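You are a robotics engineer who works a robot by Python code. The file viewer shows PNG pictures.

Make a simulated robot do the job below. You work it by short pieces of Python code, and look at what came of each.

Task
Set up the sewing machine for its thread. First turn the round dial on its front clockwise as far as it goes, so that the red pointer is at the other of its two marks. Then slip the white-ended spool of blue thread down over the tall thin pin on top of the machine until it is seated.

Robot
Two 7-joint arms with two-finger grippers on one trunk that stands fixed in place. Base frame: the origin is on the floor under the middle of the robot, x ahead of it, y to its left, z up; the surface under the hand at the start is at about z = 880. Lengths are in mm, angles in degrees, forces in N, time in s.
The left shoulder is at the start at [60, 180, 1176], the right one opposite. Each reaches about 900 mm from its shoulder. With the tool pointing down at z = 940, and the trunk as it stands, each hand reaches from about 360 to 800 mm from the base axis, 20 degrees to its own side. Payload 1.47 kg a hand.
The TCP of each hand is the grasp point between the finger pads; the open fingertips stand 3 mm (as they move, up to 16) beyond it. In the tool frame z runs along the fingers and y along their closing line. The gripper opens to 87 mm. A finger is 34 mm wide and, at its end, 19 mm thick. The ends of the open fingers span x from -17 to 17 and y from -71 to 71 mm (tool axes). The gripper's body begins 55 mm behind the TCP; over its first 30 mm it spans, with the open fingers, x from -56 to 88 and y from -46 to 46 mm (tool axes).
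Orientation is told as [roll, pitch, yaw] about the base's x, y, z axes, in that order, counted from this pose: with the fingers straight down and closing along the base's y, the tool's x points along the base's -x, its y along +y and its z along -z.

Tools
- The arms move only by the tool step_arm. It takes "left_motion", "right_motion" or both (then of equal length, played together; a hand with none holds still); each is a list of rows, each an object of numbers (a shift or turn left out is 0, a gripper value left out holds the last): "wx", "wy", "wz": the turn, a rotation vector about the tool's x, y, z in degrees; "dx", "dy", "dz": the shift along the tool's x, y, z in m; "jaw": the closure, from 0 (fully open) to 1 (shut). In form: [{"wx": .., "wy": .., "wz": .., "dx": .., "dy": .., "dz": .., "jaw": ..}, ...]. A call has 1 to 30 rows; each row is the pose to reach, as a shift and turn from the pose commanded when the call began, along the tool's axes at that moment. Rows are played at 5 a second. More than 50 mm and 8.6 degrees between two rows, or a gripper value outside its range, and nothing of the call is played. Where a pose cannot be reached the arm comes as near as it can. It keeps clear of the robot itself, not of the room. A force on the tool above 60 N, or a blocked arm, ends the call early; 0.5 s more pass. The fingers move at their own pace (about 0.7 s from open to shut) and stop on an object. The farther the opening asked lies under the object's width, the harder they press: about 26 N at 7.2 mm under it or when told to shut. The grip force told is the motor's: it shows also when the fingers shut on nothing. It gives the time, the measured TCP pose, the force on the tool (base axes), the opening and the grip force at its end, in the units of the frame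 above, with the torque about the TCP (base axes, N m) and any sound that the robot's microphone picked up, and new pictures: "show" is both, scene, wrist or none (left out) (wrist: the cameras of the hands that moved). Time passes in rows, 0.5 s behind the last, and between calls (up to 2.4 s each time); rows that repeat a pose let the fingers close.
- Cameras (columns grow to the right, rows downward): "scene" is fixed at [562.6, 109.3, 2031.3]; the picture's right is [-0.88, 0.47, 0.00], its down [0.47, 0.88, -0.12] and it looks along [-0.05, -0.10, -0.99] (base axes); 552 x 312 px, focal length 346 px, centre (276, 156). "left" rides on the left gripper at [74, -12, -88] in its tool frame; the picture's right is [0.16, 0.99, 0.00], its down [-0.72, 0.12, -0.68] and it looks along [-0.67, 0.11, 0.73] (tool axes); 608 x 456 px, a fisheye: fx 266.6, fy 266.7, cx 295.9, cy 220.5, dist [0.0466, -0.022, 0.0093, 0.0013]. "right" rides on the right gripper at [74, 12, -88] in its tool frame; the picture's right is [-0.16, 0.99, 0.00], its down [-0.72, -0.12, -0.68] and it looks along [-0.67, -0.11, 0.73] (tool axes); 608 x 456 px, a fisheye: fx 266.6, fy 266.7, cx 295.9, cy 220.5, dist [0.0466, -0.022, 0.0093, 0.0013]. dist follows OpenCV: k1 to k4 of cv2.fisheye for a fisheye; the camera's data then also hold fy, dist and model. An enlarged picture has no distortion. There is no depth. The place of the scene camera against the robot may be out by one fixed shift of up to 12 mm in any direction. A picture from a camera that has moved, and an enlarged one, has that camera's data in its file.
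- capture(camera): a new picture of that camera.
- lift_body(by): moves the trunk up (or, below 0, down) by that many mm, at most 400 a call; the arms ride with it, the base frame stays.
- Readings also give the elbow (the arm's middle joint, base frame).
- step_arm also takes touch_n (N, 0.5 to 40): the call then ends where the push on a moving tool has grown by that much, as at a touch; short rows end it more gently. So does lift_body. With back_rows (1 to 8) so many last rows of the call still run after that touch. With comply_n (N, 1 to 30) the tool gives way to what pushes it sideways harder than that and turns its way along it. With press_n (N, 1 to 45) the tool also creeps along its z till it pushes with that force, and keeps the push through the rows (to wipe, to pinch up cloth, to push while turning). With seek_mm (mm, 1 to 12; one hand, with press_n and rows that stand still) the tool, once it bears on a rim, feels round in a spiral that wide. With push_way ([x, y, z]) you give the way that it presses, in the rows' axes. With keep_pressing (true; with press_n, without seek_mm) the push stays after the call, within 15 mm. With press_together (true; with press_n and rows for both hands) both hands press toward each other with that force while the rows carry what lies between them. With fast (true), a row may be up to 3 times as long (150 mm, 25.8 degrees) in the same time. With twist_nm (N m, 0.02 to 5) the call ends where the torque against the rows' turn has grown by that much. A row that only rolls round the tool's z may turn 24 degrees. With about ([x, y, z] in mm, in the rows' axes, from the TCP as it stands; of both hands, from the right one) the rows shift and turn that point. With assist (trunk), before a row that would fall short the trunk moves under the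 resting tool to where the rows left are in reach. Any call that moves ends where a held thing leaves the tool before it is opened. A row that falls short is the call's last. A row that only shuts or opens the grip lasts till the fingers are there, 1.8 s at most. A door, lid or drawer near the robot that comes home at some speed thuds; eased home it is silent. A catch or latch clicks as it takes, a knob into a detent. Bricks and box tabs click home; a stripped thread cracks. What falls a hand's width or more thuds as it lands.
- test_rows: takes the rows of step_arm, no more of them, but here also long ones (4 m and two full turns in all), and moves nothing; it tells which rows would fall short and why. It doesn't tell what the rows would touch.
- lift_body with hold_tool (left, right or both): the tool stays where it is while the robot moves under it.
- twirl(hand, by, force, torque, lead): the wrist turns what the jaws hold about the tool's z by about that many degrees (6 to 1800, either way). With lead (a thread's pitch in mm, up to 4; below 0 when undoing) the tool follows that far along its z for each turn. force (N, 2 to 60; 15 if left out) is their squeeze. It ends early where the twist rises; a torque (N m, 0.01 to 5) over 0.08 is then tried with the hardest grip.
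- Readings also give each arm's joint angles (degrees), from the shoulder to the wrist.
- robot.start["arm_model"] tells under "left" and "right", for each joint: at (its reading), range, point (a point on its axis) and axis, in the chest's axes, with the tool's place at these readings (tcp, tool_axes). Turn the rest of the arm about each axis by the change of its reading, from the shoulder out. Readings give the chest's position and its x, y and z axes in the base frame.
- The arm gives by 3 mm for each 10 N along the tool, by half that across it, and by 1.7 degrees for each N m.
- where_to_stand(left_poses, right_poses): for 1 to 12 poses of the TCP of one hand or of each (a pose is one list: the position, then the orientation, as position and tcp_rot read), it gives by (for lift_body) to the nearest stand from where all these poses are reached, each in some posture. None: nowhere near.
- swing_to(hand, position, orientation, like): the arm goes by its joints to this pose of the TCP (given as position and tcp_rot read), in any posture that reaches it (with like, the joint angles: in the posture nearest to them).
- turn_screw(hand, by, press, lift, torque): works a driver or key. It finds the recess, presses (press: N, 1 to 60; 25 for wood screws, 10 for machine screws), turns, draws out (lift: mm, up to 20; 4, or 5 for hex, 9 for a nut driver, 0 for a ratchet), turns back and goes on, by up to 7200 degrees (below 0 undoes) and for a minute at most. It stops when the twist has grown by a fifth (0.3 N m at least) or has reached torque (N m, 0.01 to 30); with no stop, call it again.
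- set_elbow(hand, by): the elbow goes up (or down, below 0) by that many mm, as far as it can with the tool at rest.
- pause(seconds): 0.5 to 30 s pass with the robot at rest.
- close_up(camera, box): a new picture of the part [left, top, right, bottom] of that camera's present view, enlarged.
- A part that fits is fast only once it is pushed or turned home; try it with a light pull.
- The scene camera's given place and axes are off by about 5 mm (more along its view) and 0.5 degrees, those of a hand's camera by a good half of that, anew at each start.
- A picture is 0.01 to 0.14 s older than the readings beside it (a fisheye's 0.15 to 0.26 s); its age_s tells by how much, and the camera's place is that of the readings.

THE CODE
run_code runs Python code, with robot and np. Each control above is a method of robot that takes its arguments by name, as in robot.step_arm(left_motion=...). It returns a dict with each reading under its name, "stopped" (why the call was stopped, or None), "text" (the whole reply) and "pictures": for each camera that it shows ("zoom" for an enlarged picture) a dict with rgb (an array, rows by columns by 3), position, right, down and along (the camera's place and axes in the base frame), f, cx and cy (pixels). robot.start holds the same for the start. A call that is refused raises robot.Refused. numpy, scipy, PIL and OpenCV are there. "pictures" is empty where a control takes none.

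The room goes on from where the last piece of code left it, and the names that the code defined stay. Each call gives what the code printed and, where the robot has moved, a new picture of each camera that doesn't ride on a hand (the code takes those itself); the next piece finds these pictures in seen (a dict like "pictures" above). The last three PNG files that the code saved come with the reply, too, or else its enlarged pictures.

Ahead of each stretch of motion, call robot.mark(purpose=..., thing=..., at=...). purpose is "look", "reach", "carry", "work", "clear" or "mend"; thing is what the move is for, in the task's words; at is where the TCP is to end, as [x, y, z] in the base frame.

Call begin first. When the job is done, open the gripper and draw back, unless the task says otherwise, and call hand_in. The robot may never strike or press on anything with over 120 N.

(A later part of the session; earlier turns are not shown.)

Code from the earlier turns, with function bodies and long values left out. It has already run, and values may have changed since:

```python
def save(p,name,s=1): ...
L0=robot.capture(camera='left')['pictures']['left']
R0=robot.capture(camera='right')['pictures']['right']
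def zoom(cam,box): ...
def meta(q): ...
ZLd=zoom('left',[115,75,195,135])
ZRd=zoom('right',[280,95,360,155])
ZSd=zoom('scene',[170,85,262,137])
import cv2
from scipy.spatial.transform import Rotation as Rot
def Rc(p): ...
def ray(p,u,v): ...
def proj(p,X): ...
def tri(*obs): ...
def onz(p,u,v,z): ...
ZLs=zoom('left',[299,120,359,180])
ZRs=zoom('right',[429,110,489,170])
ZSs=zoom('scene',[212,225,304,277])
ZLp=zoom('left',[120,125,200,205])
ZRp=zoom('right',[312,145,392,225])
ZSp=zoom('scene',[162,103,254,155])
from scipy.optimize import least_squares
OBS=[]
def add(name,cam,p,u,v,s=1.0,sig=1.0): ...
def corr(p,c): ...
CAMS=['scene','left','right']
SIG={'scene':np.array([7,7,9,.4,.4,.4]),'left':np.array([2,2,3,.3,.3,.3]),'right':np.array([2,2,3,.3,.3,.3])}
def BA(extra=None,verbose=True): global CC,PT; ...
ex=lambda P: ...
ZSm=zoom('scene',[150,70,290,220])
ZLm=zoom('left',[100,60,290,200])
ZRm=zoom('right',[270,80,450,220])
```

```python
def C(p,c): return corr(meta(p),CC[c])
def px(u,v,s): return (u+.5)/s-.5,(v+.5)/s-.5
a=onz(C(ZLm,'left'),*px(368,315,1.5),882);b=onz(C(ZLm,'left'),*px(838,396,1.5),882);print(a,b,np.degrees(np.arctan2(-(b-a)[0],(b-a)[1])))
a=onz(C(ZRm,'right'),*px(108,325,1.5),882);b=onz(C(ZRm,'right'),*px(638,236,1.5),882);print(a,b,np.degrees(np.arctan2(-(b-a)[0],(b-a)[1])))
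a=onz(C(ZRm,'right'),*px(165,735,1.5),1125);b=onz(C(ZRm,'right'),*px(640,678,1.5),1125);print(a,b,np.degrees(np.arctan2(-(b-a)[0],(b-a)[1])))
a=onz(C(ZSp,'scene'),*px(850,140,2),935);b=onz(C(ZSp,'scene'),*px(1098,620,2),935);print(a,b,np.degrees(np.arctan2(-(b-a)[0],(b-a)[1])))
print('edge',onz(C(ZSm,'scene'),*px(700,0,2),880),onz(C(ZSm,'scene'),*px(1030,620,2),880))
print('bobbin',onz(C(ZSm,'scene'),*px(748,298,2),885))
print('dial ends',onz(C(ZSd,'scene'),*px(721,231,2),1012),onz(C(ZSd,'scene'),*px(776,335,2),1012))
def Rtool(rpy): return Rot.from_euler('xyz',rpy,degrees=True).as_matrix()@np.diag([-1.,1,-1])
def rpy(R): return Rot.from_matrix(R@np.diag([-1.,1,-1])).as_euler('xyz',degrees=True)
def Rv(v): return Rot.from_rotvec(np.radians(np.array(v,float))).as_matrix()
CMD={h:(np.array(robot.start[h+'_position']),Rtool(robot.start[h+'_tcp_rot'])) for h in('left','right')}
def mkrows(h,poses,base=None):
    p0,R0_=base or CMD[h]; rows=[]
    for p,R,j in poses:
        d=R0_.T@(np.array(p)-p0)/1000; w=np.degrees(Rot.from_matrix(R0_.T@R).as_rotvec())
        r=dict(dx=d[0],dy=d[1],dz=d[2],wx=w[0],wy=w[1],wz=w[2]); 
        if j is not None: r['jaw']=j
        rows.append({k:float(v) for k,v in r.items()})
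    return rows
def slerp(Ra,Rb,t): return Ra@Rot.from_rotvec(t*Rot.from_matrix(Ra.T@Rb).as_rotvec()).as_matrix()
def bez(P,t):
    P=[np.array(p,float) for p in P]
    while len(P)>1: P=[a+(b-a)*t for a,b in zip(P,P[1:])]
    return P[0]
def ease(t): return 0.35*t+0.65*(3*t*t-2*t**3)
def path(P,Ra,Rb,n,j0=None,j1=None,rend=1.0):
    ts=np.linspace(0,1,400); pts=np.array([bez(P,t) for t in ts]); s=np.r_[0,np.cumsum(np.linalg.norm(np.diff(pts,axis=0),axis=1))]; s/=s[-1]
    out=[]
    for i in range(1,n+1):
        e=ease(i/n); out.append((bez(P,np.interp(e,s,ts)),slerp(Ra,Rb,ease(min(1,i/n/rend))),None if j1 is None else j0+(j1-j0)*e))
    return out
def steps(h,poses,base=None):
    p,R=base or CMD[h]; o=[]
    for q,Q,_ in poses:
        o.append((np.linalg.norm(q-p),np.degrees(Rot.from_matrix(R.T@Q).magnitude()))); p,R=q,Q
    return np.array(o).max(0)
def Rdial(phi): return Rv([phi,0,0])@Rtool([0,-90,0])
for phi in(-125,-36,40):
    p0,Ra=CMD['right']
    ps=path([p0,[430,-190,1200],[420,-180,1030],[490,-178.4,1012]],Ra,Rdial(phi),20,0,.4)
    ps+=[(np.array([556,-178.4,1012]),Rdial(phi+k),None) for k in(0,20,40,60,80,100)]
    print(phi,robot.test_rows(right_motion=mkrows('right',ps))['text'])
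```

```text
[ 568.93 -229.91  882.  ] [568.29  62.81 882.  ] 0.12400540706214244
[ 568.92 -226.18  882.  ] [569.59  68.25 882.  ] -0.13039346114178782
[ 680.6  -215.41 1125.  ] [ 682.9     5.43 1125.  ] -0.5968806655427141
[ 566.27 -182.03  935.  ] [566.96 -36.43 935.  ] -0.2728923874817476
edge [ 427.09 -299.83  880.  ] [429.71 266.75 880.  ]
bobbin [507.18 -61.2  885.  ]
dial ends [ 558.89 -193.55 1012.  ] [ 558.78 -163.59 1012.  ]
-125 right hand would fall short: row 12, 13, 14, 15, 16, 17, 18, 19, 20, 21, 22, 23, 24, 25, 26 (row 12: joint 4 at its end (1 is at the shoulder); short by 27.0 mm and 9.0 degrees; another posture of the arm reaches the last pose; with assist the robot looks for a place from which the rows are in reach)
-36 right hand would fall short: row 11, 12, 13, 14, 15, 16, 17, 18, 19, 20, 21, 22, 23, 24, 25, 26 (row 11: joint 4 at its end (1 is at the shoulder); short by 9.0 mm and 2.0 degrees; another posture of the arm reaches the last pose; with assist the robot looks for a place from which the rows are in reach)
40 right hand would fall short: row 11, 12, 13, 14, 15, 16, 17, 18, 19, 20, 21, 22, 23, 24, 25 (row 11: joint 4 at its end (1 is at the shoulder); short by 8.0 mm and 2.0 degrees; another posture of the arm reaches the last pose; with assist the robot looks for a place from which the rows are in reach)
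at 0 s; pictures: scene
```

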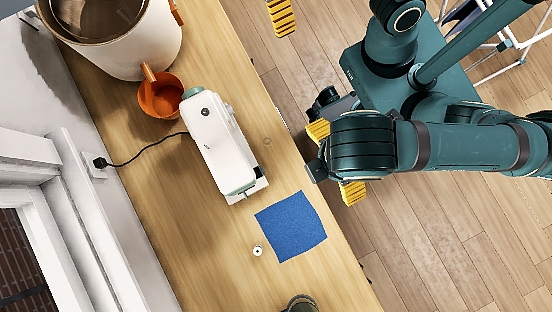

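```python
AM=robot.start['arm_model']; CH=np.array(robot.start['chest position'])
def fk(h,q,all_=False):
    m=AM[h]; R=np.eye(3); t=np.zeros(3); pts=[]
    for i in range(7):
        p=np.array(m['point'][i]); a=np.array(m['axis'][i]); pts.append(R@p+t+CH)
        Ri=Rv(a/np.linalg.norm(a)*(q[i]-m['at'][i])); t=t+R@(p-Ri@p); R=R@Ri
    P=R@np.array(m['tcp'])+t+CH; RR=R@np.array(m['tool_axes']).T
    return (P,RR,pts) if all_ else (P,RR)
def ik(h,p,R,q0,w=0.05):
    rg=np.array(AM[h]['range'])
    def r(q):
        P,RR=fk(h,q); return np.r_[P-p,3*np.degrees(Rot.from_matrix(RR@R.T).as_rotvec()),w*(q-q0)]
    s=least_squares(r,np.clip(q0,rg[:,0]+.1,rg[:,1]-.1),bounds=(rg[:,0],rg[:,1])); return s.x,np.linalg.norm(s.fun[:6])
for j4 in(2,20,100,120,130,140,147):
    q=list(AM['right']['at']);q[3]=j4;pts=fk('right',q,True)[2];print(j4,np.linalg.norm(pts[5]-pts[1]))
p0,Ra=CMD['right']
for phi in(-120,-36,40):
    ps=path([p0,[490,-190,1250],[490,-180,1040],[505,-178.4,1012]],Ra,Rdial(phi),20,0,.4)
    ps+=[(np.array([556,-178.4,1012]),Rdial(phi+k),None) for k in(0,20,40,60,80,100)]
    print(phi,robot.test_rows(right_motion=mkrows('right',ps))['text'])
    q=np.array(AM['right']['at'])
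    for i,(p,R,_) in enumerate(ps):
        q,e=ik('right',p,R,q); pts=fk('right',q,True)[2]
        if phi==40: print(i+1,p,q,round(e,1),pts[3],pts[5],round(np.linalg.norm(pts[5]-pts[1])))
```

```text
2 701.2209051652596
20 702.4309106800787
100 507.90188095079833
120 415.70506136430583
130 364.7349901930678
140 311.05054509103036
147 272.09383776191305
-120 right hand would fall short: row 14, 15, 16, 17, 18, 19, 20, 26 (row 14: joint 4 at its end (1 is at the shoulder); short by 23.0 mm and 7.0 degrees; another posture of the arm reaches the last pose; with assist the robot looks for a place from which the rows are in reach)
-36 right hand would fall short: row 13, 14, 15, 16, 17, 18, 19, 20, 21, 22, 23, 24, 25, 26 (row 13: joint 4 at its end (1 is at the shoulder); short by 13.0 mm and 3.0 degrees; another posture of the arm reaches the last pose; with assist the robot looks for a place from which the rows are in reach)
40 right hand would fall short: row 13, 14, 15, 16, 17, 18, 19, 20, 21, 22, 23, 24, 25, 26 (row 13: joint 4 at its end (1 is at the shoulder); short by 10.0 mm and 2.0 degrees; another posture of the arm reaches the last pose; with assist the robot looks for a place from which the rows are in reach)
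1 [ 425.76 -194.1  1449.16] [  7.98   4.11  32.42  78.83 -21.05 103.36  20.96] 0.0 [ 119.63 -292.95 1518.8 ] [ 419.67 -196.75 1641.45] 589
2 [ 429.89 -193.8  1435.66] [  9.12   2.18  31.51  82.88 -19.99  97.64  21.  ] 0.0 [ 108.05 -293.35 1520.49] [ 414.79 -199.51 1627.39] 575
3 [ 434.83 -193.41 1418.7 ] [ 10.28  -0.09  30.34  87.85 -18.81  90.5   21.09] 0.0 [  94.41 -293.07 1522.22] [ 408.44 -202.71 1609.06] 557
4 [ 440.33 -192.91 1398.67] [ 11.36  -2.52  28.94  93.58 -17.63  82.1   21.29] 0.0 [  79.76 -291.98 1523.72] [ 400.7  -206.09 1586.49] 534
5 [ 446.15 -192.32 1375.97] [ 12.28  -4.93  27.42  99.89 -16.59  72.6   21.68] 0.0 [  65.3  -290.27 1524.79] [ 391.73 -209.38 1559.73] 508
6 [ 452.07 -191.62 1351.01] [ 13.07  -7.09  25.88 106.63 -15.87  62.1   22.38] 0.0 [  52.31 -288.29 1525.37] [ 381.76 -212.31 1528.91] 479
7 [ 457.92 -190.83 1324.21] [ 13.84  -8.79  24.47 113.61 -15.7   50.68  23.56] 0.0 [  42.21 -286.46 1525.57] [ 371.12 -214.63 1494.27] 447
8 [ 463.55 -189.94 1296.01] [ 14.87  -9.78  23.45 120.65 -16.54  38.38  25.63] 0.0 [  36.57 -285.12 1525.64] [ 360.21 -216.14 1456.18] 412
9 [ 468.84 -188.98 1266.84] [ 17.07  -9.82  23.62 127.55 -19.53  25.22  29.71] 0.0 [  37.2  -284.13 1525.98] [ 349.44 -216.69 1415.15] 377
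10 [ 473.72 -187.95 1237.15] [ 26.36  -8.97  30.35 134.05 -28.07  11.07  39.35] 0.1 [  45.95 -279.12 1527.88] [ 339.27 -216.28 1371.88] 343
11 [ 478.16 -186.86 1207.39] [ 60.23 -10.05  59.78 139.9  -18.5   -5.52  32.03] 0.3 [  65.56 -252.63 1534.47] [ 329.97 -214.84 1327.16] 312
12 [ 482.14 -185.75 1178.02] [ 58.11   0.36  59.65 144.78  12.62 -21.81  -2.06] 0.3 [  98.46 -306.05 1517.29] [ 322.   -212.18 1281.62] 285
13 [ 485.68 -184.61 1149.49] [ 53.68  11.78  55.74 147.    14.06 -36.26  -8.42] 6.0 [ 140.99 -355.73 1486.54] [ 322.23 -210.   1241.12] 272
14 [ 488.82 -183.49 1122.25] [ 51.68  22.95  52.53 147.    10.18 -47.68 -11.35] 16.7 [ 184.12 -395.   1444.85] [ 329.02 -209.34 1202.24] 272
15 [ 491.64 -182.4  1096.76] [ 50.87  34.77  48.92 147.     2.09 -60.78 -13.3 ] 21.0 [ 225.45 -427.37 1389.02] [ 329.9  -206.13 1155.64] 272
16 [ 494.21 -181.37 1073.49] [ 50.24  45.74  44.44 147.    -7.67 -74.09 -15.26] 17.1 [ 258.62 -446.92 1328.56] [ 322.74 -198.55 1108.28] 272
17 [ 496.66 -180.43 1052.87] [ 49.78  53.16  40.75 147.   -14.79 -83.42 -16.72] 7.0 [ 277.54 -453.79 1284.18] [ 312.34 -190.41 1075.03] 272
18 [ 499.12 -179.6  1035.4 ] [ 49.47  58.21  37.94 146.05 -20.02 -88.74 -17.37] 0.0 [ 288.47 -455.49 1252.78] [ 307.42 -184.98 1050.82] 277
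19 [ 501.78 -178.91 1021.55] [ 49.08  62.39  35.58 143.77 -24.8  -91.95 -17.43] 0.0 [ 296.77 -454.55 1226.59] [ 309.5  -181.22 1027.97] 290
20 [ 505.  -178.4 1012. ] [ 48.77  65.14  34.16 141.78 -27.9  -93.82 -17.25] 0.0 [ 301.88 -452.73 1209.34] [ 312.6  -178.4  1011.98] 301
21 [ 556.  -178.4 1012. ] [ 46.61  64.87  36.79 133.7  -24.08 -86.91 -15.1 ] 0.0 [ 311.23 -443.28 1215.48] [ 363.59 -178.4  1011.96] 345
22 [ 556.  -178.4 1012. ] [ 52.01  68.97  42.26 133.7  -25.93 -84.01  -1.34] 0.0 [ 294.91 -460.64 1185.01] [ 363.6  -178.39 1011.98] 345
23 [ 556.  -178.4 1012. ] [ 57.13  73.81  47.46 133.7  -27.55 -80.72  12.08] 0.0 [ 276.52 -474.16 1150.74] [ 363.6  -178.38 1011.98] 345
24 [ 556.  -178.4 1012. ] [ 61.92  79.35  52.33 133.7  -28.86 -77.07  25.15] 0.0 [ 256.33 -482.64 1113.18] [ 363.6  -178.38 1011.98] 345
25 [ 556.  -178.4 1012. ] [ 66.35  85.52  56.85 133.7  -29.74 -73.12  37.87] 0.0 [ 234.77 -484.95 1073.18] [ 363.6  -178.38 1011.98] 345
26 [ 556.  -178.4 1012. ] [ 70.4   92.26  61.02 133.7  -30.11 -68.93  50.19] 0.0 [ 212.45 -480.18 1031.85] [ 363.6  -178.38 1011.98] 345
at 0 s; pictures: scene
```

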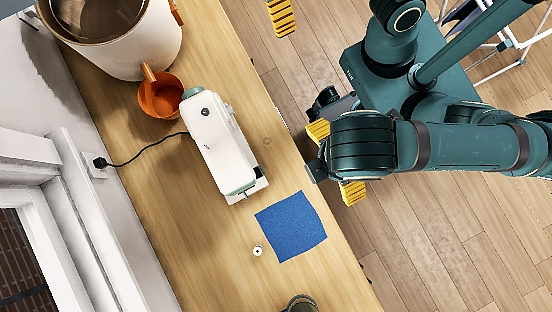

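```python
def dialpath(phi,n=24,xe=510,ymid=-190,pw=1.6):
    p0,Ra=CMD['right']; out=[]
    for i in range(1,n+1):
        t=ease(i/n)
        s=1-(1-t)**1.5
        p=bez([p0,[480,ymid,1300],[500,ymid,1120],[xe,-178.4,1012]],s)
        R=slerp(Ra,Rdial(phi),t**pw)
        out.append((p,R,.4*t))
    return out
for phi in(-125,-110,-36,0,20,40):
  for ymid in(-190,-260):
    ps=dialpath(phi,ymid=ymid,pw=1.2)
    dmin=min(np.linalg.norm(p-192*R[:,2]-[60,-180,1176]) for p,R,_ in ps)
    st=steps('right',ps)
    ps+=[(np.array([556,-178.4,1012]),Rdial(phi+k),None) for k in(0,20,40,60,80,100)]
    print(phi,ymid,round(dmin),st,robot.test_rows(right_motion=mkrows('right',ps))['text'])
```

```text
-125 -190 291 [31.66  8.34] right hand would fall short: row 30 (row 30: joint 5, 7 at its end (1 is at the shoulder); short by 2.0 mm and 14.0 degrees; another posture of the arm reaches the last pose; with assist the robot looks for a place from which the rows are in reach)
-125 -260 289 [31.8   8.34] right hand would fall short: row 30 (row 30: joint 5, 7 at its end (1 is at the shoulder); short by 2.0 mm and 14.0 degrees; another posture of the arm reaches the last pose; with assist the robot looks for a place from which the rows are in reach)
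-110 -190 288 [31.66  7.77] right hand would fall short: row 29, 30 (row 29: joint 5, 7 at its end (1 is at the shoulder); short by 3.0 mm and 6.0 degrees; another posture of the arm reaches the last pose; with assist the robot looks for a place from which the rows are in reach)
-110 -260 285 [31.8   7.77] right hand would fall short: row 29, 30 (row 29: joint 5, 7 at its end (1 is at the shoulder); short by 3.0 mm and 6.0 degrees; another posture of the arm reaches the last pose; with assist the robot looks for a place from which the rows are in reach)
-36 -190 277 [31.66  5.62] right hand would fall short: row 18, 19, 20, 21, 22, 23, 24, 25, 26, 27, 28, 29, 30 (row 18: joint 4, 5 at its end (1 is at the shoulder); short by 10.0 mm and 4.0 degrees; another posture of the arm reaches the last pose; with assist the robot looks for a place from which the rows are in reach)
-36 -260 276 [31.8   5.62] right hand would fall short: row 18, 19, 20, 21, 22, 23, 24, 25, 26, 27, 28, 29, 30 (row 18: joint 4, 5 at its end (1 is at the shoulder); short by 13.0 mm and 5.0 degrees; another posture of the arm reaches the last pose; with assist the robot looks for a place from which the rows are in reach)
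0 -190 275 [31.66  5.29] right hand would fall short: row 18, 19, 20, 21, 22, 23, 24, 25, 26, 27, 28, 29, 30 (row 18: joint 4, 5 at its end (1 is at the shoulder); short by 12.0 mm and 5.0 degrees; another posture of the arm reaches the last pose; with assist the robot looks for a place from which the rows are in reach)
0 -260 276 [31.8   5.29] right hand would fall short: row 18, 19, 20, 21, 22, 23, 24, 25, 26, 27, 28, 29, 30 (row 18: joint 4, 5 at its end (1 is at the shoulder); short by 13.0 mm and 5.0 degrees; another posture of the arm reaches the last pose; with assist the robot looks for a place from which the rows are in reach)
20 -190 276 [31.66  5.39] right hand would fall short: row 18, 19, 20, 21, 22, 23, 24, 25, 26, 27, 28, 29, 30 (row 18: joint 4, 5 at its end (1 is at the shoulder); short by 11.0 mm and 5.0 degrees; another posture of the arm reaches the last pose; with assist the robot looks for a place from which the rows are in reach)
20 -260 277 [31.8   5.39] right hand would fall short: row 18, 19, 20, 21, 22, 23, 24, 25, 26, 27, 28, 29, 30 (row 18: joint 4, 5 at its end (1 is at the shoulder); short by 11.0 mm and 4.0 degrees; another posture of the arm reaches the last pose; with assist the robot looks for a place from which the rows are in reach)
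40 -190 277 [31.66  5.69] every row is in reach
40 -260 279 [31.8   5.69] every row is in reach
at 0 s; pictures: scene
```

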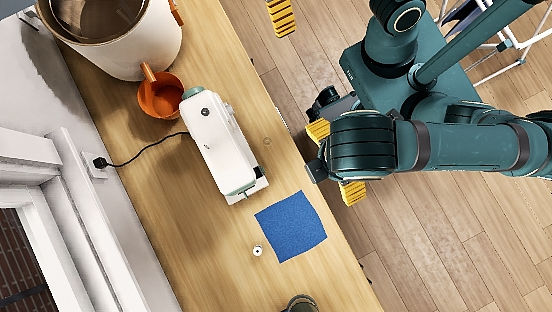

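```python
def dialpath(phi,n=20,xe=512,ymid=-190,pw=1.4):
    p0,Ra=CMD['right']; out=[]
    for i in range(1,n+1):
        t=ease(i/n)
        s=1-(1-t)**1.5
        p=bez([p0,[485,ymid,1300],[510,ymid,1120],[xe,-178.4,1012]],s)
        R=slerp(Ra,Rdial(phi),t**pw)
        out.append((p,R,.42*t))
    return out
body=np.array([[x,y,z] for x in(-17,17) for y in(-71,71) for z in(16,)]+[[x,y,z] for x in(-56,88) for y in(-46,46) for z in(-55,)]+[[125,y,-100] for y in(-40,50)]+[[-100,0,-150]])
for phi in(40,45,50,60):
  for ymid in(-150,-190,-240):
   for pw in(1.3,1.5):
    ps=dialpath(phi,ymid=ymid,pw=pw)
    dmin=min(np.linalg.norm(p-192*R[:,2]-[60,-180,1176]) for p,R,_ in ps)
    allp=np.vstack([p+body@R.T for p,R,_ in ps]); 
    st=steps('right',ps)
    ps+=[(np.array([556,-178.4,1012]),Rdial(phi+k),None) for k in(0,20,40,60,80,100)]
    print(phi,ymid,pw,round(dmin),st,round(allp[allp[:,2]<1200][:,0].max()),round(allp[:,2].min()),robot.test_rows(right_motion=mkrows('right',ps))['text'][:170])
```

```text
40 -150 1.3 281 [38.24  7.02] 541 891 right hand would fall short: row 15, 16, 17, 18, 19, 20, 21, 22, 23, 24, 25, 26 (row 15: joint 4, 5 at its end (1 is at the shoulder); short by 6.0 mm and 3.0 degrees; an
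40 -150 1.5 283 [38.24  7.46] 542 891 right hand would fall short: row 16, 17, 18, 19, 20, 21, 22, 23, 24, 25, 26 (row 16: joint 4, 5 at its end (1 is at the shoulder); short by 12.0 mm and 7.0 degrees; anoth
40 -190 1.3 282 [38.13  7.02] 541 891 right hand would fall short: row 15, 16, 17, 18, 19, 20, 21, 22, 23, 24, 25, 26 (row 15: joint 4, 5 at its end (1 is at the shoulder); short by 5.0 mm and 2.0 degrees; an
40 -190 1.5 284 [38.13  7.46] 542 891 right hand would fall short: row 16, 17, 18, 19, 20, 21, 22, 23, 24, 25, 26 (row 16: joint 4, 5 at its end (1 is at the shoulder); short by 10.0 mm and 6.0 degrees; anoth
40 -240 1.3 283 [38.17  7.02] 541 891 every row is in reach
40 -240 1.5 285 [38.17  7.46] 542 891 every row is in reach
45 -150 1.3 282 [38.24  7.15] 542 895 right hand would fall short: row 15, 16, 17, 18, 19, 20, 21, 22, 23, 24, 25, 26 (row 15: joint 4, 5 at its end (1 is at the shoulder); short by 5.0 mm and 3.0 degrees; an
45 -150 1.5 283 [38.24  7.59] 543 895 right hand would fall short: row 16, 17, 18, 19, 20, 21, 22, 23, 24, 25, 26 (row 16: joint 4, 5 at its end (1 is at the shoulder); short by 11.0 mm and 7.0 degrees; anoth
45 -190 1.3 282 [38.13  7.15] 542 895 every row is in reach
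45 -190 1.5 284 [38.13  7.59] 543 895 every row is in reach
45 -240 1.3 283 [38.17  7.15] 542 895 every row is in reach
45 -240 1.5 285 [38.17  7.59] 543 895 every row is in reach
50 -150 1.3 282 [38.24  7.28] 543 901 right hand would fall short: row 15, 16, 17, 18, 19, 20, 21, 22, 23, 24, 25, 26 (row 15: joint 4, 5 at its end (1 is at the shoulder); short by 6.0 mm and 3.0 degrees; an
50 -150 1.5 284 [38.24  7.74] 544 901 right hand would fall short: row 16, 17, 18, 19, 20, 21, 22, 23, 24, 25, 26 (row 16: joint 4, 5 at its end (1 is at the shoulder); short by 11.0 mm and 7.0 degrees; anoth
50 -190 1.3 283 [38.13  7.28] 543 901 every row is in reach
50 -190 1.5 285 [38.13  7.74] 544 901 every row is in reach
50 -240 1.3 284 [38.17  7.28] 543 901 every row is in reach
50 -240 1.5 286 [38.17  7.74] 544 901 every row is in reach
60 -150 1.3 283 [38.24  7.58] 546 915 every row is in reach
60 -150 1.5 285 [38.24  8.06] 547 915 every row is in reach
60 -190 1.3 284 [38.13  7.58] 546 915 every row is in reach
60 -190 1.5 286 [38.13  8.06] 547 915 every row is in reach
60 -240 1.3 285 [38.17  7.58] 546 915 every row is in reach
60 -240 1.5 287 [38.17  8.06] 547 915 every row is in reach
at 0 s; pictures: scene
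```

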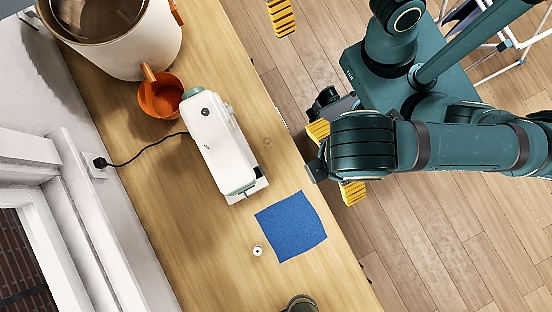

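```python
def go(h,poses,**kw):
    r=robot.step_arm(**{h+'_motion':mkrows(h,poses)},**kw)
    if r['stopped'] is None: CMD[h]=(np.array(poses[-1][0],float),poses[-1][1])
    else: CMD[h]=(np.array(r[h+'_position'],float),Rtool(r[h+'_tcp_rot']))
    return r
ps=dialpath(60,ymid=-210,pw=1.4)
print(steps('right',ps),robot.test_rows(right_motion=mkrows('right',ps))['text'])
robot.mark(purpose='reach',thing='round dial on the sewing machine',at=[556,-178,1012])
r=go('right',ps,show='wrist'); print(r['text'])
R1=r['pictures']['right']; save(R1,'a.png',1.5)
L1=robot.capture(camera='left')['pictures']['left']; save(L1,'b.png',1.5)
print(proj(C(R1,'right'),PT['dial']))
```

```text
[38.13  7.84] every row is in reach
clock: 5.3
left_position: [452.3, 105.1, 1446.1]
left_tcp_rot: [0.0, 0.0, -0.1]
left_contact_force: [-0.3, 0.2, 0.5]
left_torque: [0.01, -0.02, -0.01]
left_finger_gap: 86.9
left_grasp_force: 0.1
left_joint angles: [-34.0, 13.6, -5.1, 72.2, -16.8, 103.7, 26.3]
left_elbow: [160.7, 240.7, 1523.8]
right_position: [512.7, -179.4, 1011.3]
right_tcp_rot: [90.0, -30.1, -90.2]
right_contact_force: [-0.6, 0.1, -0.4]
right_torque: [0.01, -0.04, 0.0]
right_finger_gap: 52.6
right_grasp_force: 4.1
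right_joint angles: [-7.0, 57.4, -18.1, 140.6, -2.8, -107.5, 54.3]
right_elbow: [382.6, -210.5, 1343.3]
right joints allow a turn about the tool's z of: [230.0, -310.0]
trunk travel left (down, up): [-175.0, 55.0]
chest position: [30.4, 0.4, 1177.3]
chest axes: [[1.0, 0.0, 0.0002], [0.0, 1.0, -0.0001], [-0.0002, 0.0001, 1.0]]
[[297.26 156.79]]
at 5 s; pictures: scene, a.png, b.png
```

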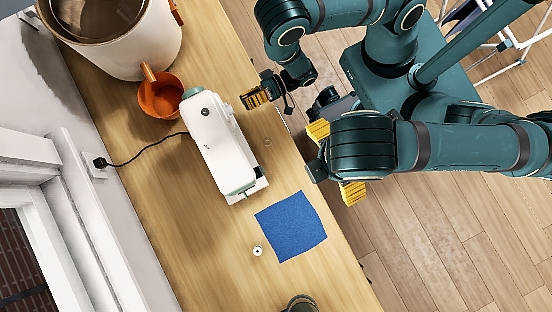

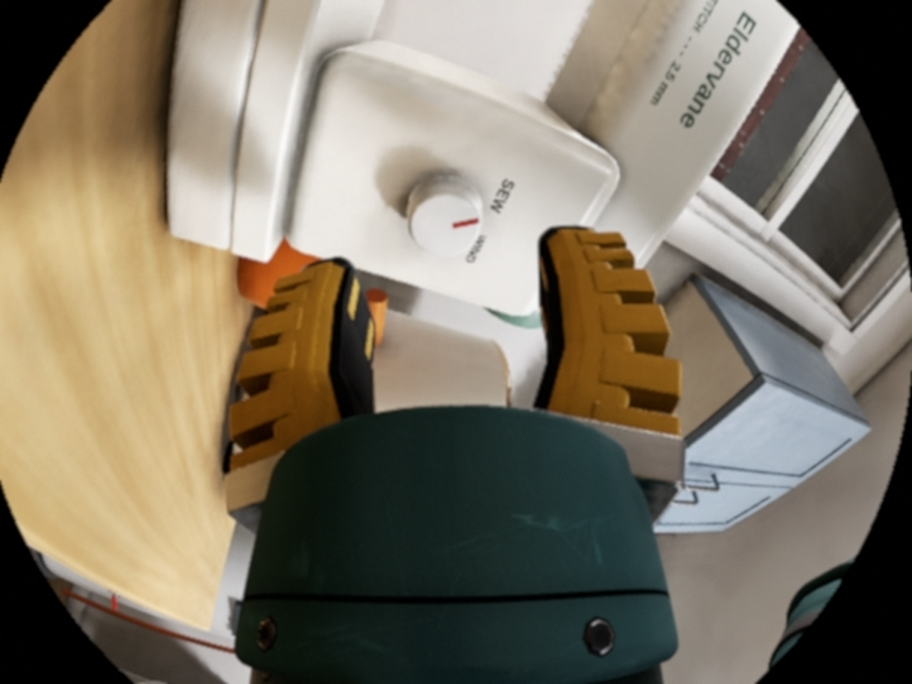

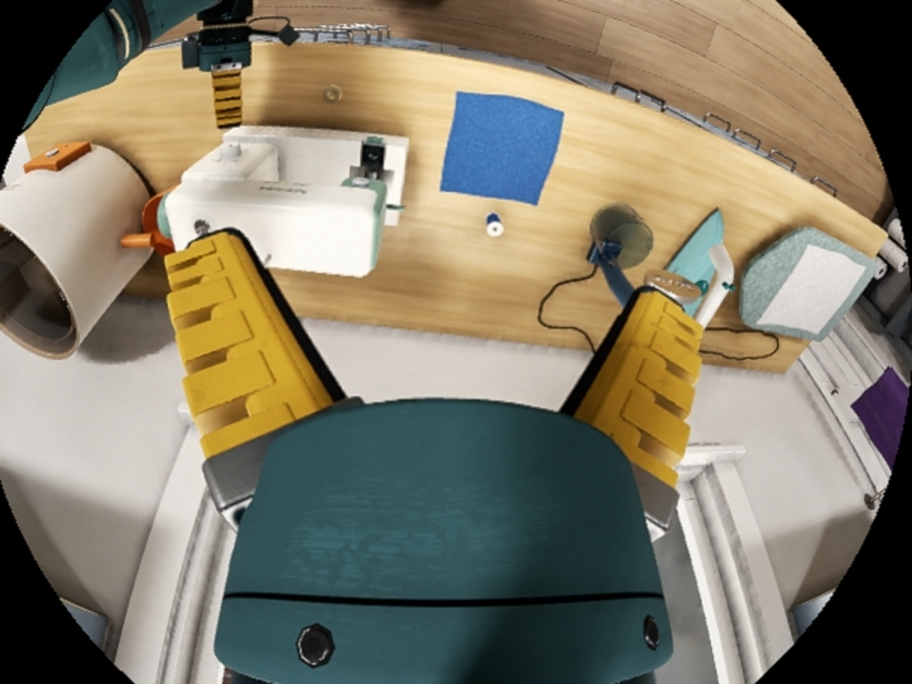

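```python
ZR1=zoom('right',[250,90,360,200]); save(ZR1,'a.png',1.5)
ZS1=zoom('scene',[200,80,292,132]); save(ZS1,'b.png',2)
ZR1f=zoom('right',[190,100,400,290]); save(ZR1f,'c.png',1.5)
for n in('dial','ptr_in','ptr_out','SEW','WIND'): print(n,proj(C(ZR1,'right'),PT[n])*1.5)
```

```text
dial [[390.21 582.53]]
ptr_in [[417.55 581.38]]
ptr_out [[562.89 546.1 ]]
SEW [[686.13 411.63]]
WIND [[541.94 696.19]]
at 5 s; pictures: a.png, b.png, c.png
```

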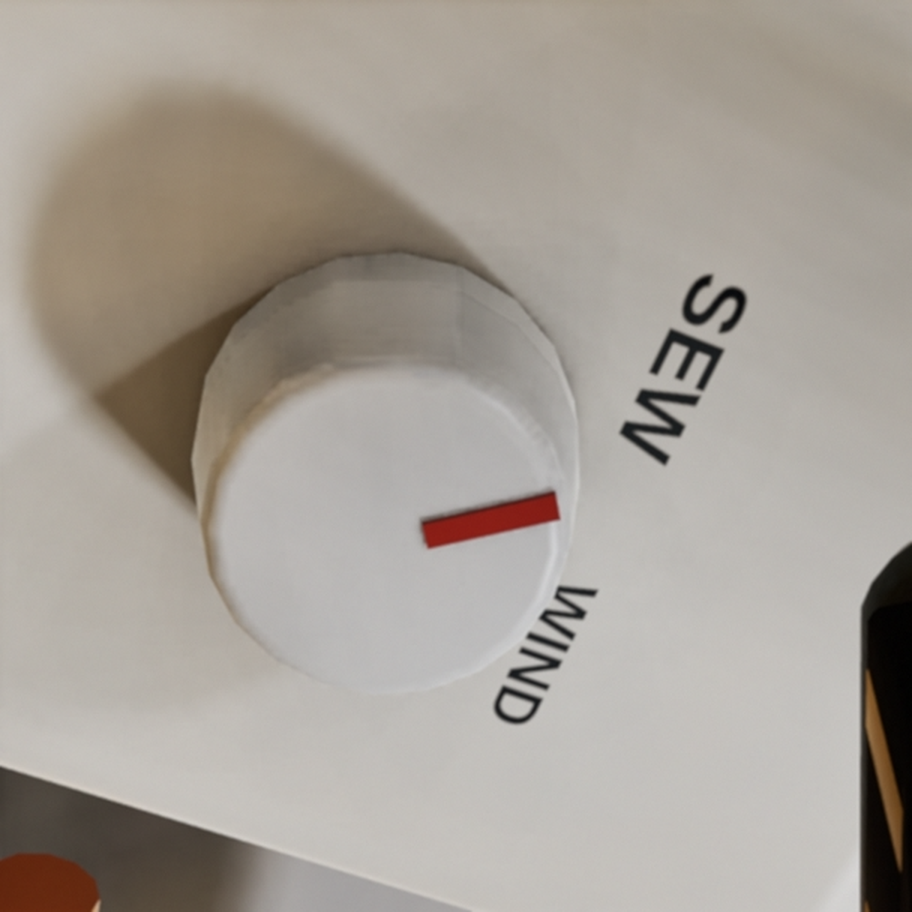

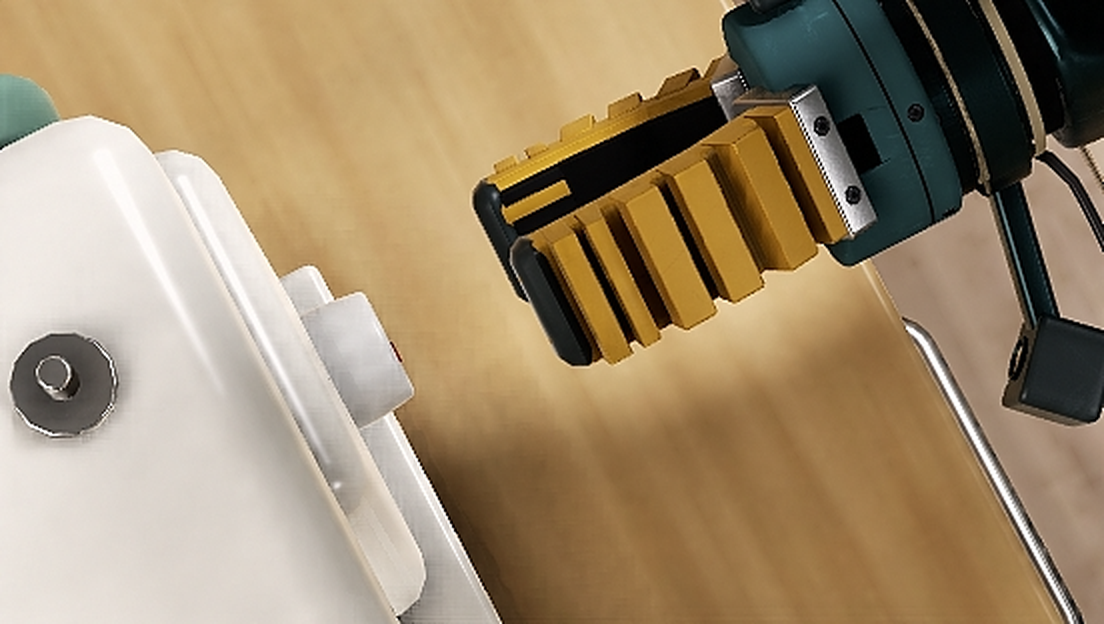

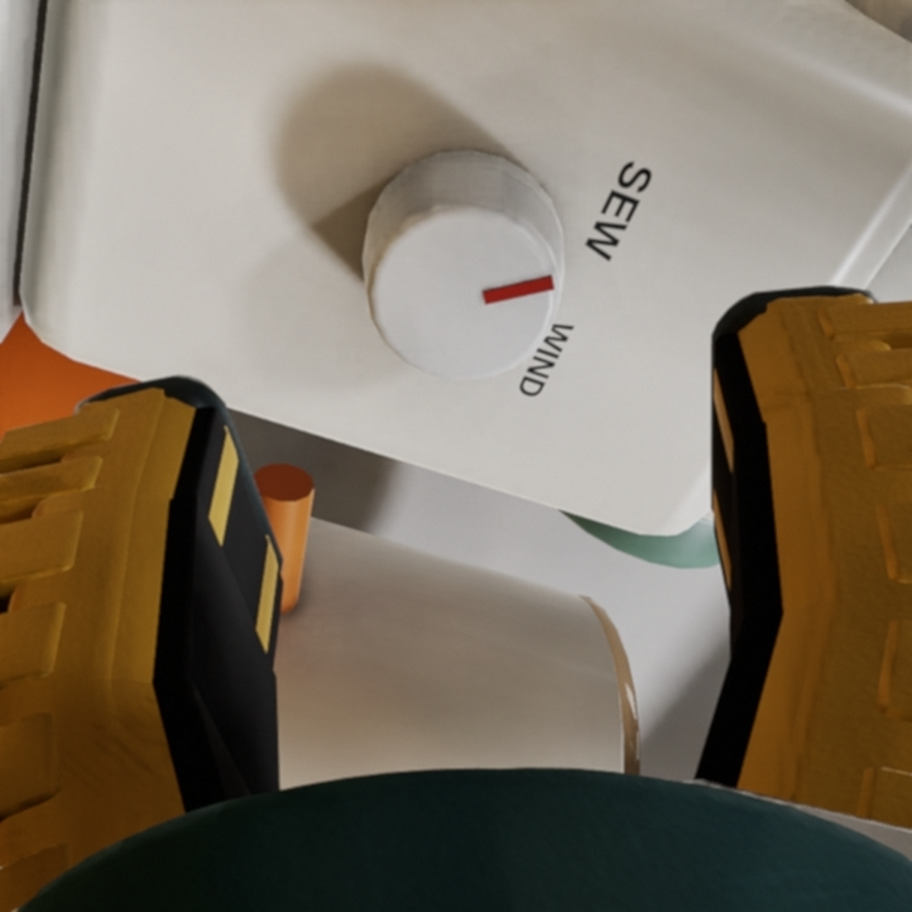

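```python
def onx(p,u,v,x):
    o,d=ray(p,u,v); return o+d*(x-o[0])/d[0]
def circ(P):
    P=np.array(P);A=np.c_[2*P,np.ones(len(P))];s=np.linalg.lstsq(A,(P**2).sum(1),rcond=None)[0];c=s[:2];r=np.sqrt(s[2]+c@c);return c,r,np.linalg.norm(P-c,axis=1)-r
add('ptr_in','right',ZR1,425,535,1.5,2);add('ptr_out','right',ZR1,558,506,1.5,2)
add('SEW','right',ZR1,686,368,1.5,2);add('WIND','right',ZR1,544,658,1.5,2)
BA(ex,False)
rim=[(207,548),(250,642),(330,684),(400,692),(470,678),(530,635),(572,540),(545,435),(470,380),(400,362),(320,370),(245,425)]
c,r_,e=circ([onx(C(ZR1,'right'),*px(u,v,1.5),PT['dial'][0]+.7)[1:] for u,v in rim]);print(c,r_,e)
uv=proj(C(ZR1,'right'),[PT['dial'][0],*c])[0];add('dial','right',ZR1,*uv,1,2)
BA(ex)
c,r_,e=circ([onx(C(ZR1,'right'),*px(u,v,1.5),PT['dial'][0]+.7)[1:] for u,v in rim]);print(c,r_)
base=[(192,463),(204,378),(232,326),(275,285),(345,258),(400,251),(460,266),(515,298),(555,348),(576,412)]
print(circ([onx(C(ZR1,'right'),*px(u,v,1.5),PT['SEW'][0]-1)[1:] for u,v in base]))
d=PT['ptr_out']-PT['ptr_in'];print(np.degrees(np.arctan2(d[1],d[2])))
S=C(ZS1,'scene')
print('upper tip',onz(S,*px(510,258,2),1045),onz(S,*px(559,357,2),1031),'lower tip',onz(S,*px(473,200,2),992),onz(S,*px(518,293,2),978))
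```

```text
[-177.75 1012.07] 13.926543808271788 [ 0.01  0.31 -0.19 -0.25  0.05  0.07  0.06  0.2  -0.2  -0.15  0.13 -0.06]
cost 4.782055545587991 82
scene [-0.5   2.35  5.77 -0.21 -0.08 -0.2 ] [4.23 3.9  4.44 0.23 0.25 0.23]
left [ 0.74  1.62  1.09 -0.39  0.2  -0.15] [1.74 1.6  1.93 0.19 0.19 0.18]
right [-0.5   0.31  0.32  0.18 -0.14  0.04] [1.81 1.39 1.98 0.2  0.16 0.19]
SEW [ 578.25 -163.31 1032.01] [1.56 1.88 1.28]
WIND [ 578.25 -191.62 1032.13] [1.53 2.03 1.27]
cloth [656.37 310.29 882.48] [2.85 2.81 3.48]
dial [ 561.51 -177.52 1012.03] [1.6  2.01 1.34]
pinbase [ 663.62  -78.88 1129.89] [1.73 1.8  1.81]
pintop [ 663.64  -78.86 1179.83] [1.73 1.79 1.75]
ptr_in [ 560.54 -175.8  1014.2 ] [1.58 1.99 1.34]
ptr_out [ 560.73 -169.79 1022.58] [1.55 1.94 1.32]
spool [696.69 237.1  922.44] [2.76 2.46 3.2 ]
wtop [ 628.46 -168.13 1143.35] [1.58 1.9  1.59]
[-177.63 1012.04] 13.905403600684384
(array([-177.65, 1011.76]), np.float64(15.765815013854787), array([ 0.18, -0.15, -0.09,  0.02, -0.11,  0.15,  0.04,  0.09, -0.02,
       -0.1 ]))
35.60324165527995
upper tip [ 525.56 -173.33 1045.  ] [ 525.71 -149.75 1031.  ] lower tip [ 524.93 -206.55  992.  ] [ 525.33 -183.54  978.  ]
at 5 s; pictures: none, as the robot has not moved
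```

```python
CMD['right']=(np.array([512.5,-179.2,1011.4]),Rtool([90,-30.05,-90.1]))
p0,Ra=CMD['right']; PD=np.array([558.7,-177.6,1012.0])
ps=path([p0,[530,-177.6,1012],PD],Ra,Rdial(60),5,.42,.52)
ps+=[(PD,Rdial(60),.78)]
r=go('right',ps,show='wrist'); print(r['text'][r['text'].index('right_position'):])
save(r['pictures']['right'],'a.png',1.5)
save(zoom('scene',[200,80,292,132]),'b.png',2)
```

```text
right_position: [557.4, -178.7, 1011.4]
right_tcp_rot: [89.7, -29.9, -90.0]
right_contact_force: [-0.9, -4.1, -2.2]
right_torque: [-0.03, 0.07, -0.03]
right_finger_gap: 23.1
right_grasp_force: 13.1
right_joint angles: [-7.0, 56.3, -17.6, 133.5, -2.8, -99.0, 54.1]
right_elbow: [381.3, -211.7, 1350.3]
right joints allow a turn about the tool's z of: [230.0, -310.0]
trunk travel left (down, up): [-175.0, 55.0]
chest position: [30.0, -1.5, 1176.7]
chest axes: [[1.0, 0.0, -0.0005], [0.0, 1.0, 0.0005], [0.0005, -0.0005, 1.0]]
at 8 s; pictures: scene, a.png, b.png
```

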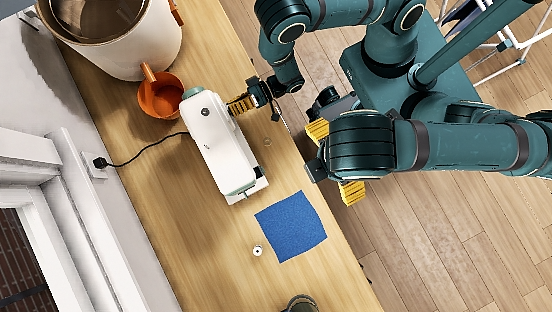

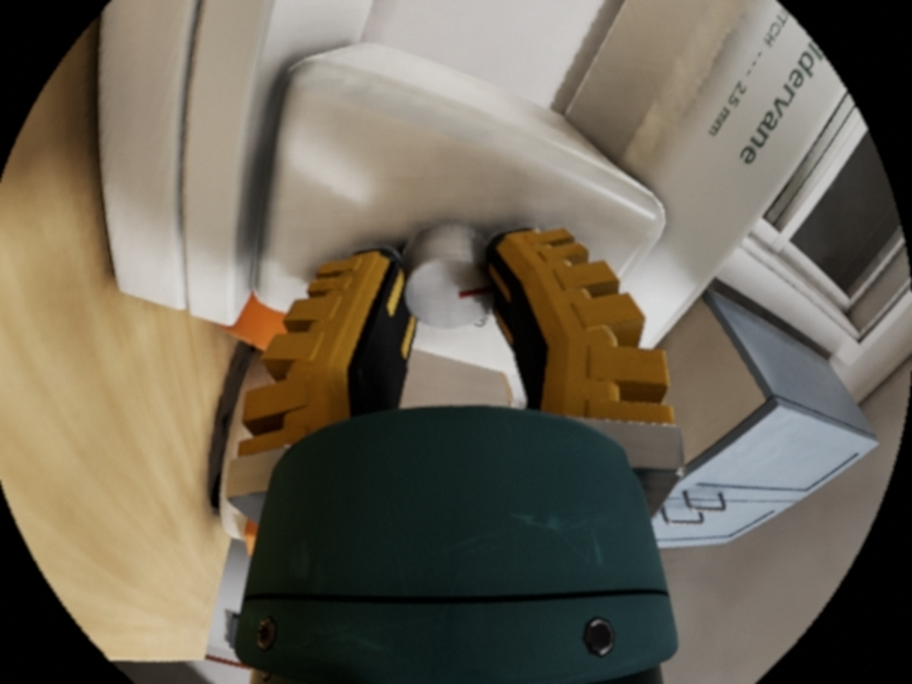

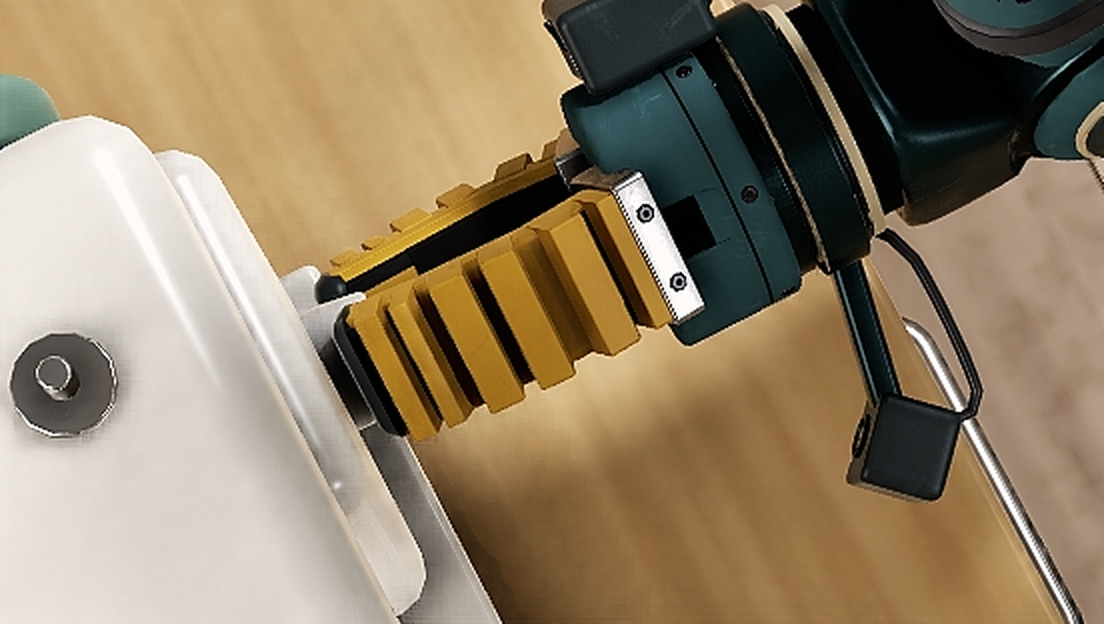

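```python
def rt(r,h):
    return '\n'.join(l for l in r['text'].split('\n') if not l.startswith(('left' if h=='right' else 'right','chest','trunk')))
robot.mark(purpose='work',thing='round dial on the sewing machine',at=[558,-178,1012])
PD2=np.array([558.7,-178.0,1011.8])
angs=[1,6,14,22,30,38,46,53,59,64,67,70,72,74,76,78,80,82,84,86]
ps=[(PD2,Rdial(60+a),.87) for a in angs]
r=go('right',ps,show='wrist',twist_nm=0.3); print(r['stopped']); print(rt(r,'right'))
R2=r['pictures']['right']; save(R2,'a.png',1.5)
ZR2=zoom('right',[240,120,360,240]); save(ZR2,'b.png',1.5)
```

```text
stopped in row 15 (right hand): the torque grew by the amount asked; the commanded pose is now the measured one
clock: 11.0
right_position: [555.3, -179.6, 1011.3]
right_tcp_rot: [89.9, 41.9, -90.3]
right_contact_force: [1.5, -0.4, -0.5]
right_torque: [-0.02, -0.1, -0.03]
right_finger_gap: 16.2
right_grasp_force: 19.8
right_joint angles: [13.8, 54.2, 3.5, 133.7, -11.6, -97.1, 107.4]
right_elbow: [371.3, -309.1, 1321.0]
right joints allow a turn about the tool's z of: [160.0, -360.0]
heard: click
stopped in row 15 (right hand): the torque grew by the amount asked; the commanded pose is now the measured one
at 11 s; pictures: scene, a.png, b.png
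```

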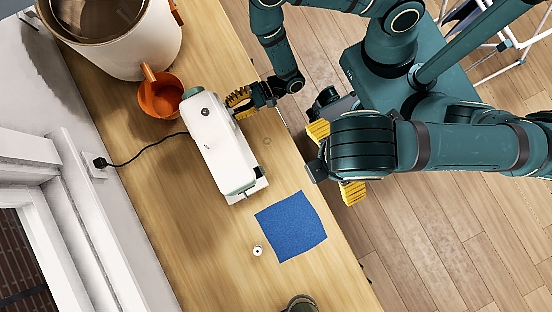

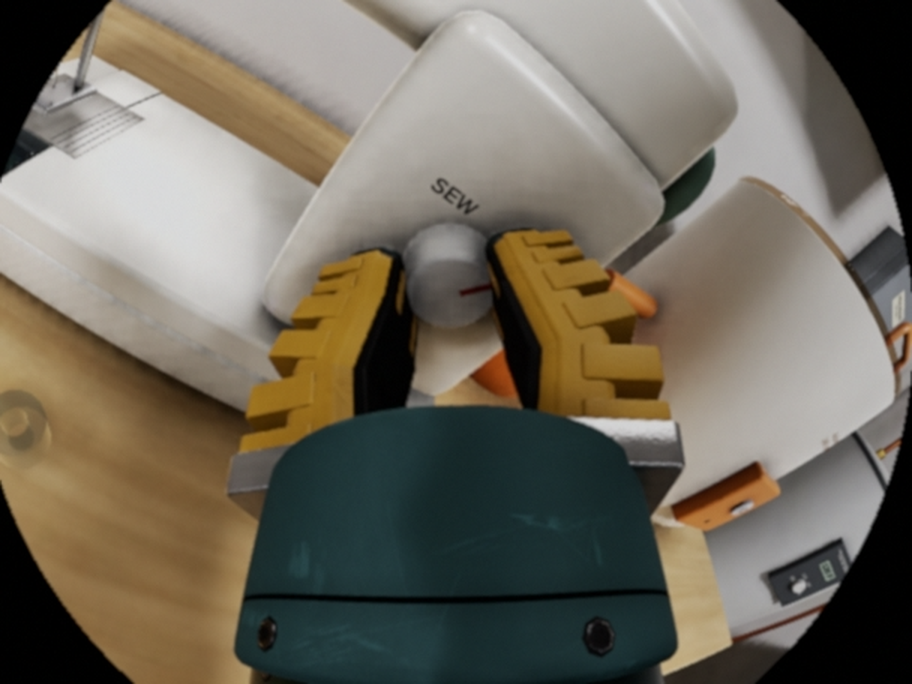

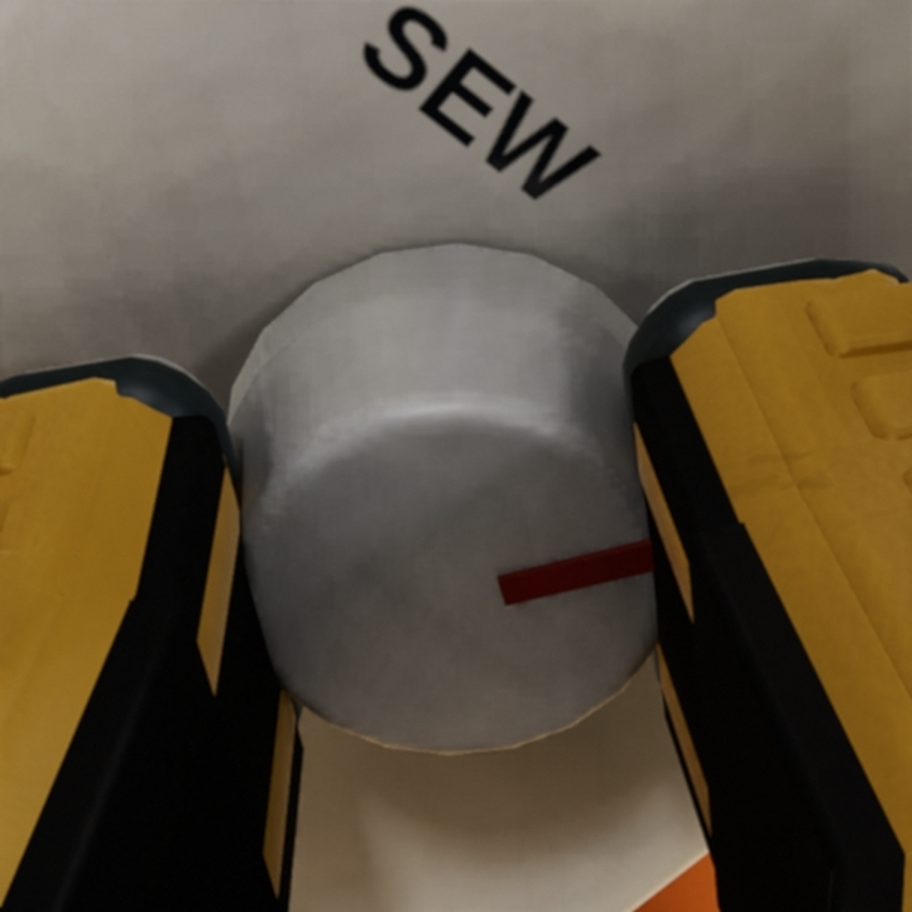

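```python
Q=C(ZR2,'right');a=onx(Q,*px(502,590,1.5),560.6);b=onx(Q,*px(651,556,1.5),560.6);d=b-a
print(a,b,np.degrees(np.arctan2(d[1],d[2])),onx(Q,*px(478,102,1.5),578.25))
p0,Ra=CMD['right']
def clearpath(pe,Re,n=10):
    ps=[(p0,Ra,.5)]
    base=path([p0,p0+[-70,0,0],[490,-205,1030],pe],Ra,Ra,n,.5,.3)
    for i,(p,_,j) in enumerate(base):
        ps.append((p,slerp(Ra,Re,np.clip((i-1)/(n-2),0,1)),j))
    return ps
for pe,yaw,phi in(([485,-260,1080],42,95),([485,-250,1075],40,90),([485,-270,1085],45,100)):
    Re=Rv([0,0,yaw])@Rdial(phi); ps=clearpath(pe,Re)
    Rcur=Rtool(r['right_tcp_rot']);q=meta(R2);T=Re@Rcur.T
    q['position']=np.array(pe)+T@(R2['position']-np.array(r['right_position']))
    for k in('right','down','along'):q[k]=T@R2[k]
    print(steps('right',ps),robot.test_rows(right_motion=mkrows('right',ps))['text'],q['position'],proj(q,[PT['pintop'],PT['pintop']+[0,0,50],PT['dial']]))
Rg=Rtool([0,-25,0]);Rp=Rtool([0,-25,-30])
pl,Rl=CMD['left']; SP=PT['spool']+[0,0,-8]
ps=path([pl,[560,190,1250],SP+[-25,0,150],SP+[-12,0,60]],Rl,Rg,18,0,.35)+[(SP,Rg,None),(SP+[0,0,200],Rg,None),(PT['pintop']+[0,100,80],Rp,None),(PT['pintop']+[0,0,55],Rp,None),(PT['pintop']+[0,0,-20],Rp,None)]
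print(robot.test_rows(left_motion=mkrows('left',ps))['text'])
print('spool dia',np.linalg.norm(onz(C(ZLs,'left'),*px(384,516,1.5),922.4)-onz(C(ZLs,'left'),*px(524,512,1.5),922.4)),'hole',np.linalg.norm(onz(C(ZLs,'left'),*px(432,517,1.5),922.4)-onz(C(ZLs,'left'),*px(476,516,1.5),922.4)))
print('lamp base',onz(C(L0,'left'),*px(620,237,1.5),890),'lamp head',tri((C(L0,'left'),*px(672,287,1.5)),(C(R0,'right'),*px(853,235,1.5))))
```

```text
[ 560.6  -180.76 1016.01] [ 560.6  -186.04 1023.5 ] -35.19292372967193 [ 578.25 -165.38 1032.78]
[19.7   6.94] every row is in reach [ 372.37 -264.88 1097.52] [[372.35  49.41]
 [410.54  44.96]
 [210.67 126.08]]
[18.34  7.18] every row is in reach [ 371.46 -249.98 1086.2 ] [[379.53  55.83]
 [417.81  54.92]
 [214.1  125.5 ]]
[21.07  6.86] every row is in reach [ 374.05 -282.04 1108.71] [[365.83  47.82]
 [403.2   39.85]
 [209.38 129.9 ]]
every row is in reach
spool dia 27.728840194152003 hole 8.723102729425378
lamp base [677.8 488.1 890. ] lamp head (array([ 635.59,  471.02, 1112.47]), [2.6, 2.6])
at 11 s; pictures: scene
```

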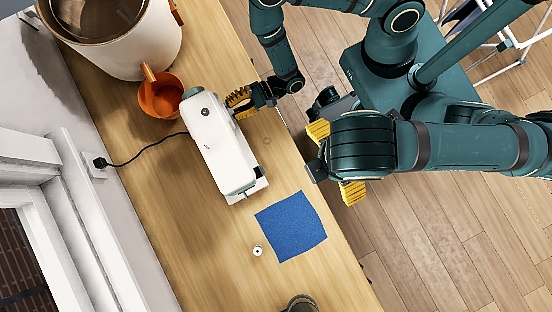

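```python
pe=[485,-260,1080];Re=Rv([0,0,42])@Rdial(95);ps=clearpath(pe,Re)
robot.mark(purpose='clear',thing='round dial on the sewing machine',at=pe)
r=go('right',ps,show='wrist'); print(r['stopped']); print(r['text'])
R3=r['pictures']['right']; save(R3,'a.png',1.5)
def zat(cam,p,X,h):
    u,v=proj(C(p,cam),X)[0]; H,W=p['rgb'].shape[:2]
    hv=h if cam!='scene' else h*H/W
    return zoom(cam,[max(0,u-h),max(0,v-hv),min(W,u+h),min(H,v+hv)])
ZR3p=zat('right',R3,PT['pintop'],45);save(ZR3p,'b.png',1.5)
ZR3d=zat('right',R3,PT['dial'],45);save(ZR3d,'c.png',1.5)
print(proj(C(ZR3p,'right'),PT['pintop'])*1.5,proj(C(ZR3d,'right'),[PT['dial'],PT['SEW'],PT['WIND']])*1.5)
```

```text
None
clock: 14.1
left_position: [452.9, 105.5, 1445.6]
left_tcp_rot: [0.0, 0.0, -0.1]
left_contact_force: [-1.2, -0.1, 0.0]
left_torque: [0.0, -0.01, 0.02]
left_finger_gap: 86.9
left_grasp_force: 0.1
left_joint angles: [-34.0, 13.6, -5.1, 71.8, -16.8, 104.0, 26.3]
left_elbow: [162.7, 235.2, 1523.3]
right_position: [485.4, -261.1, 1079.1]
right_tcp_rot: [89.6, 5.2, -47.9]
right_contact_force: [0.0, 0.4, 0.1]
right_torque: [0.0, 0.0, 0.04]
right_finger_gap: 62.7
right_grasp_force: 3.5
right_joint angles: [12.7, 35.8, -30.5, 130.0, -78.2, -89.6, 101.0]
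right_elbow: [288.2, -343.6, 1407.8]
right joints allow a turn about the tool's z of: [70.0, -280.0]
trunk travel left (down, up): [-174.0, 56.0]
chest position: [30.2, 0.7, 1174.9]
chest axes: [[1.0, 0.0, 0.0], [0.0, 1.0, 0.0], [0.0, 0.0, 1.0]]
[[402.56 540.01]] [[504.18 515.45]
 [740.34 387.11]
 [791.16 661.51]]
at 14 s; pictures: scene, a.png, b.png, c.png
```

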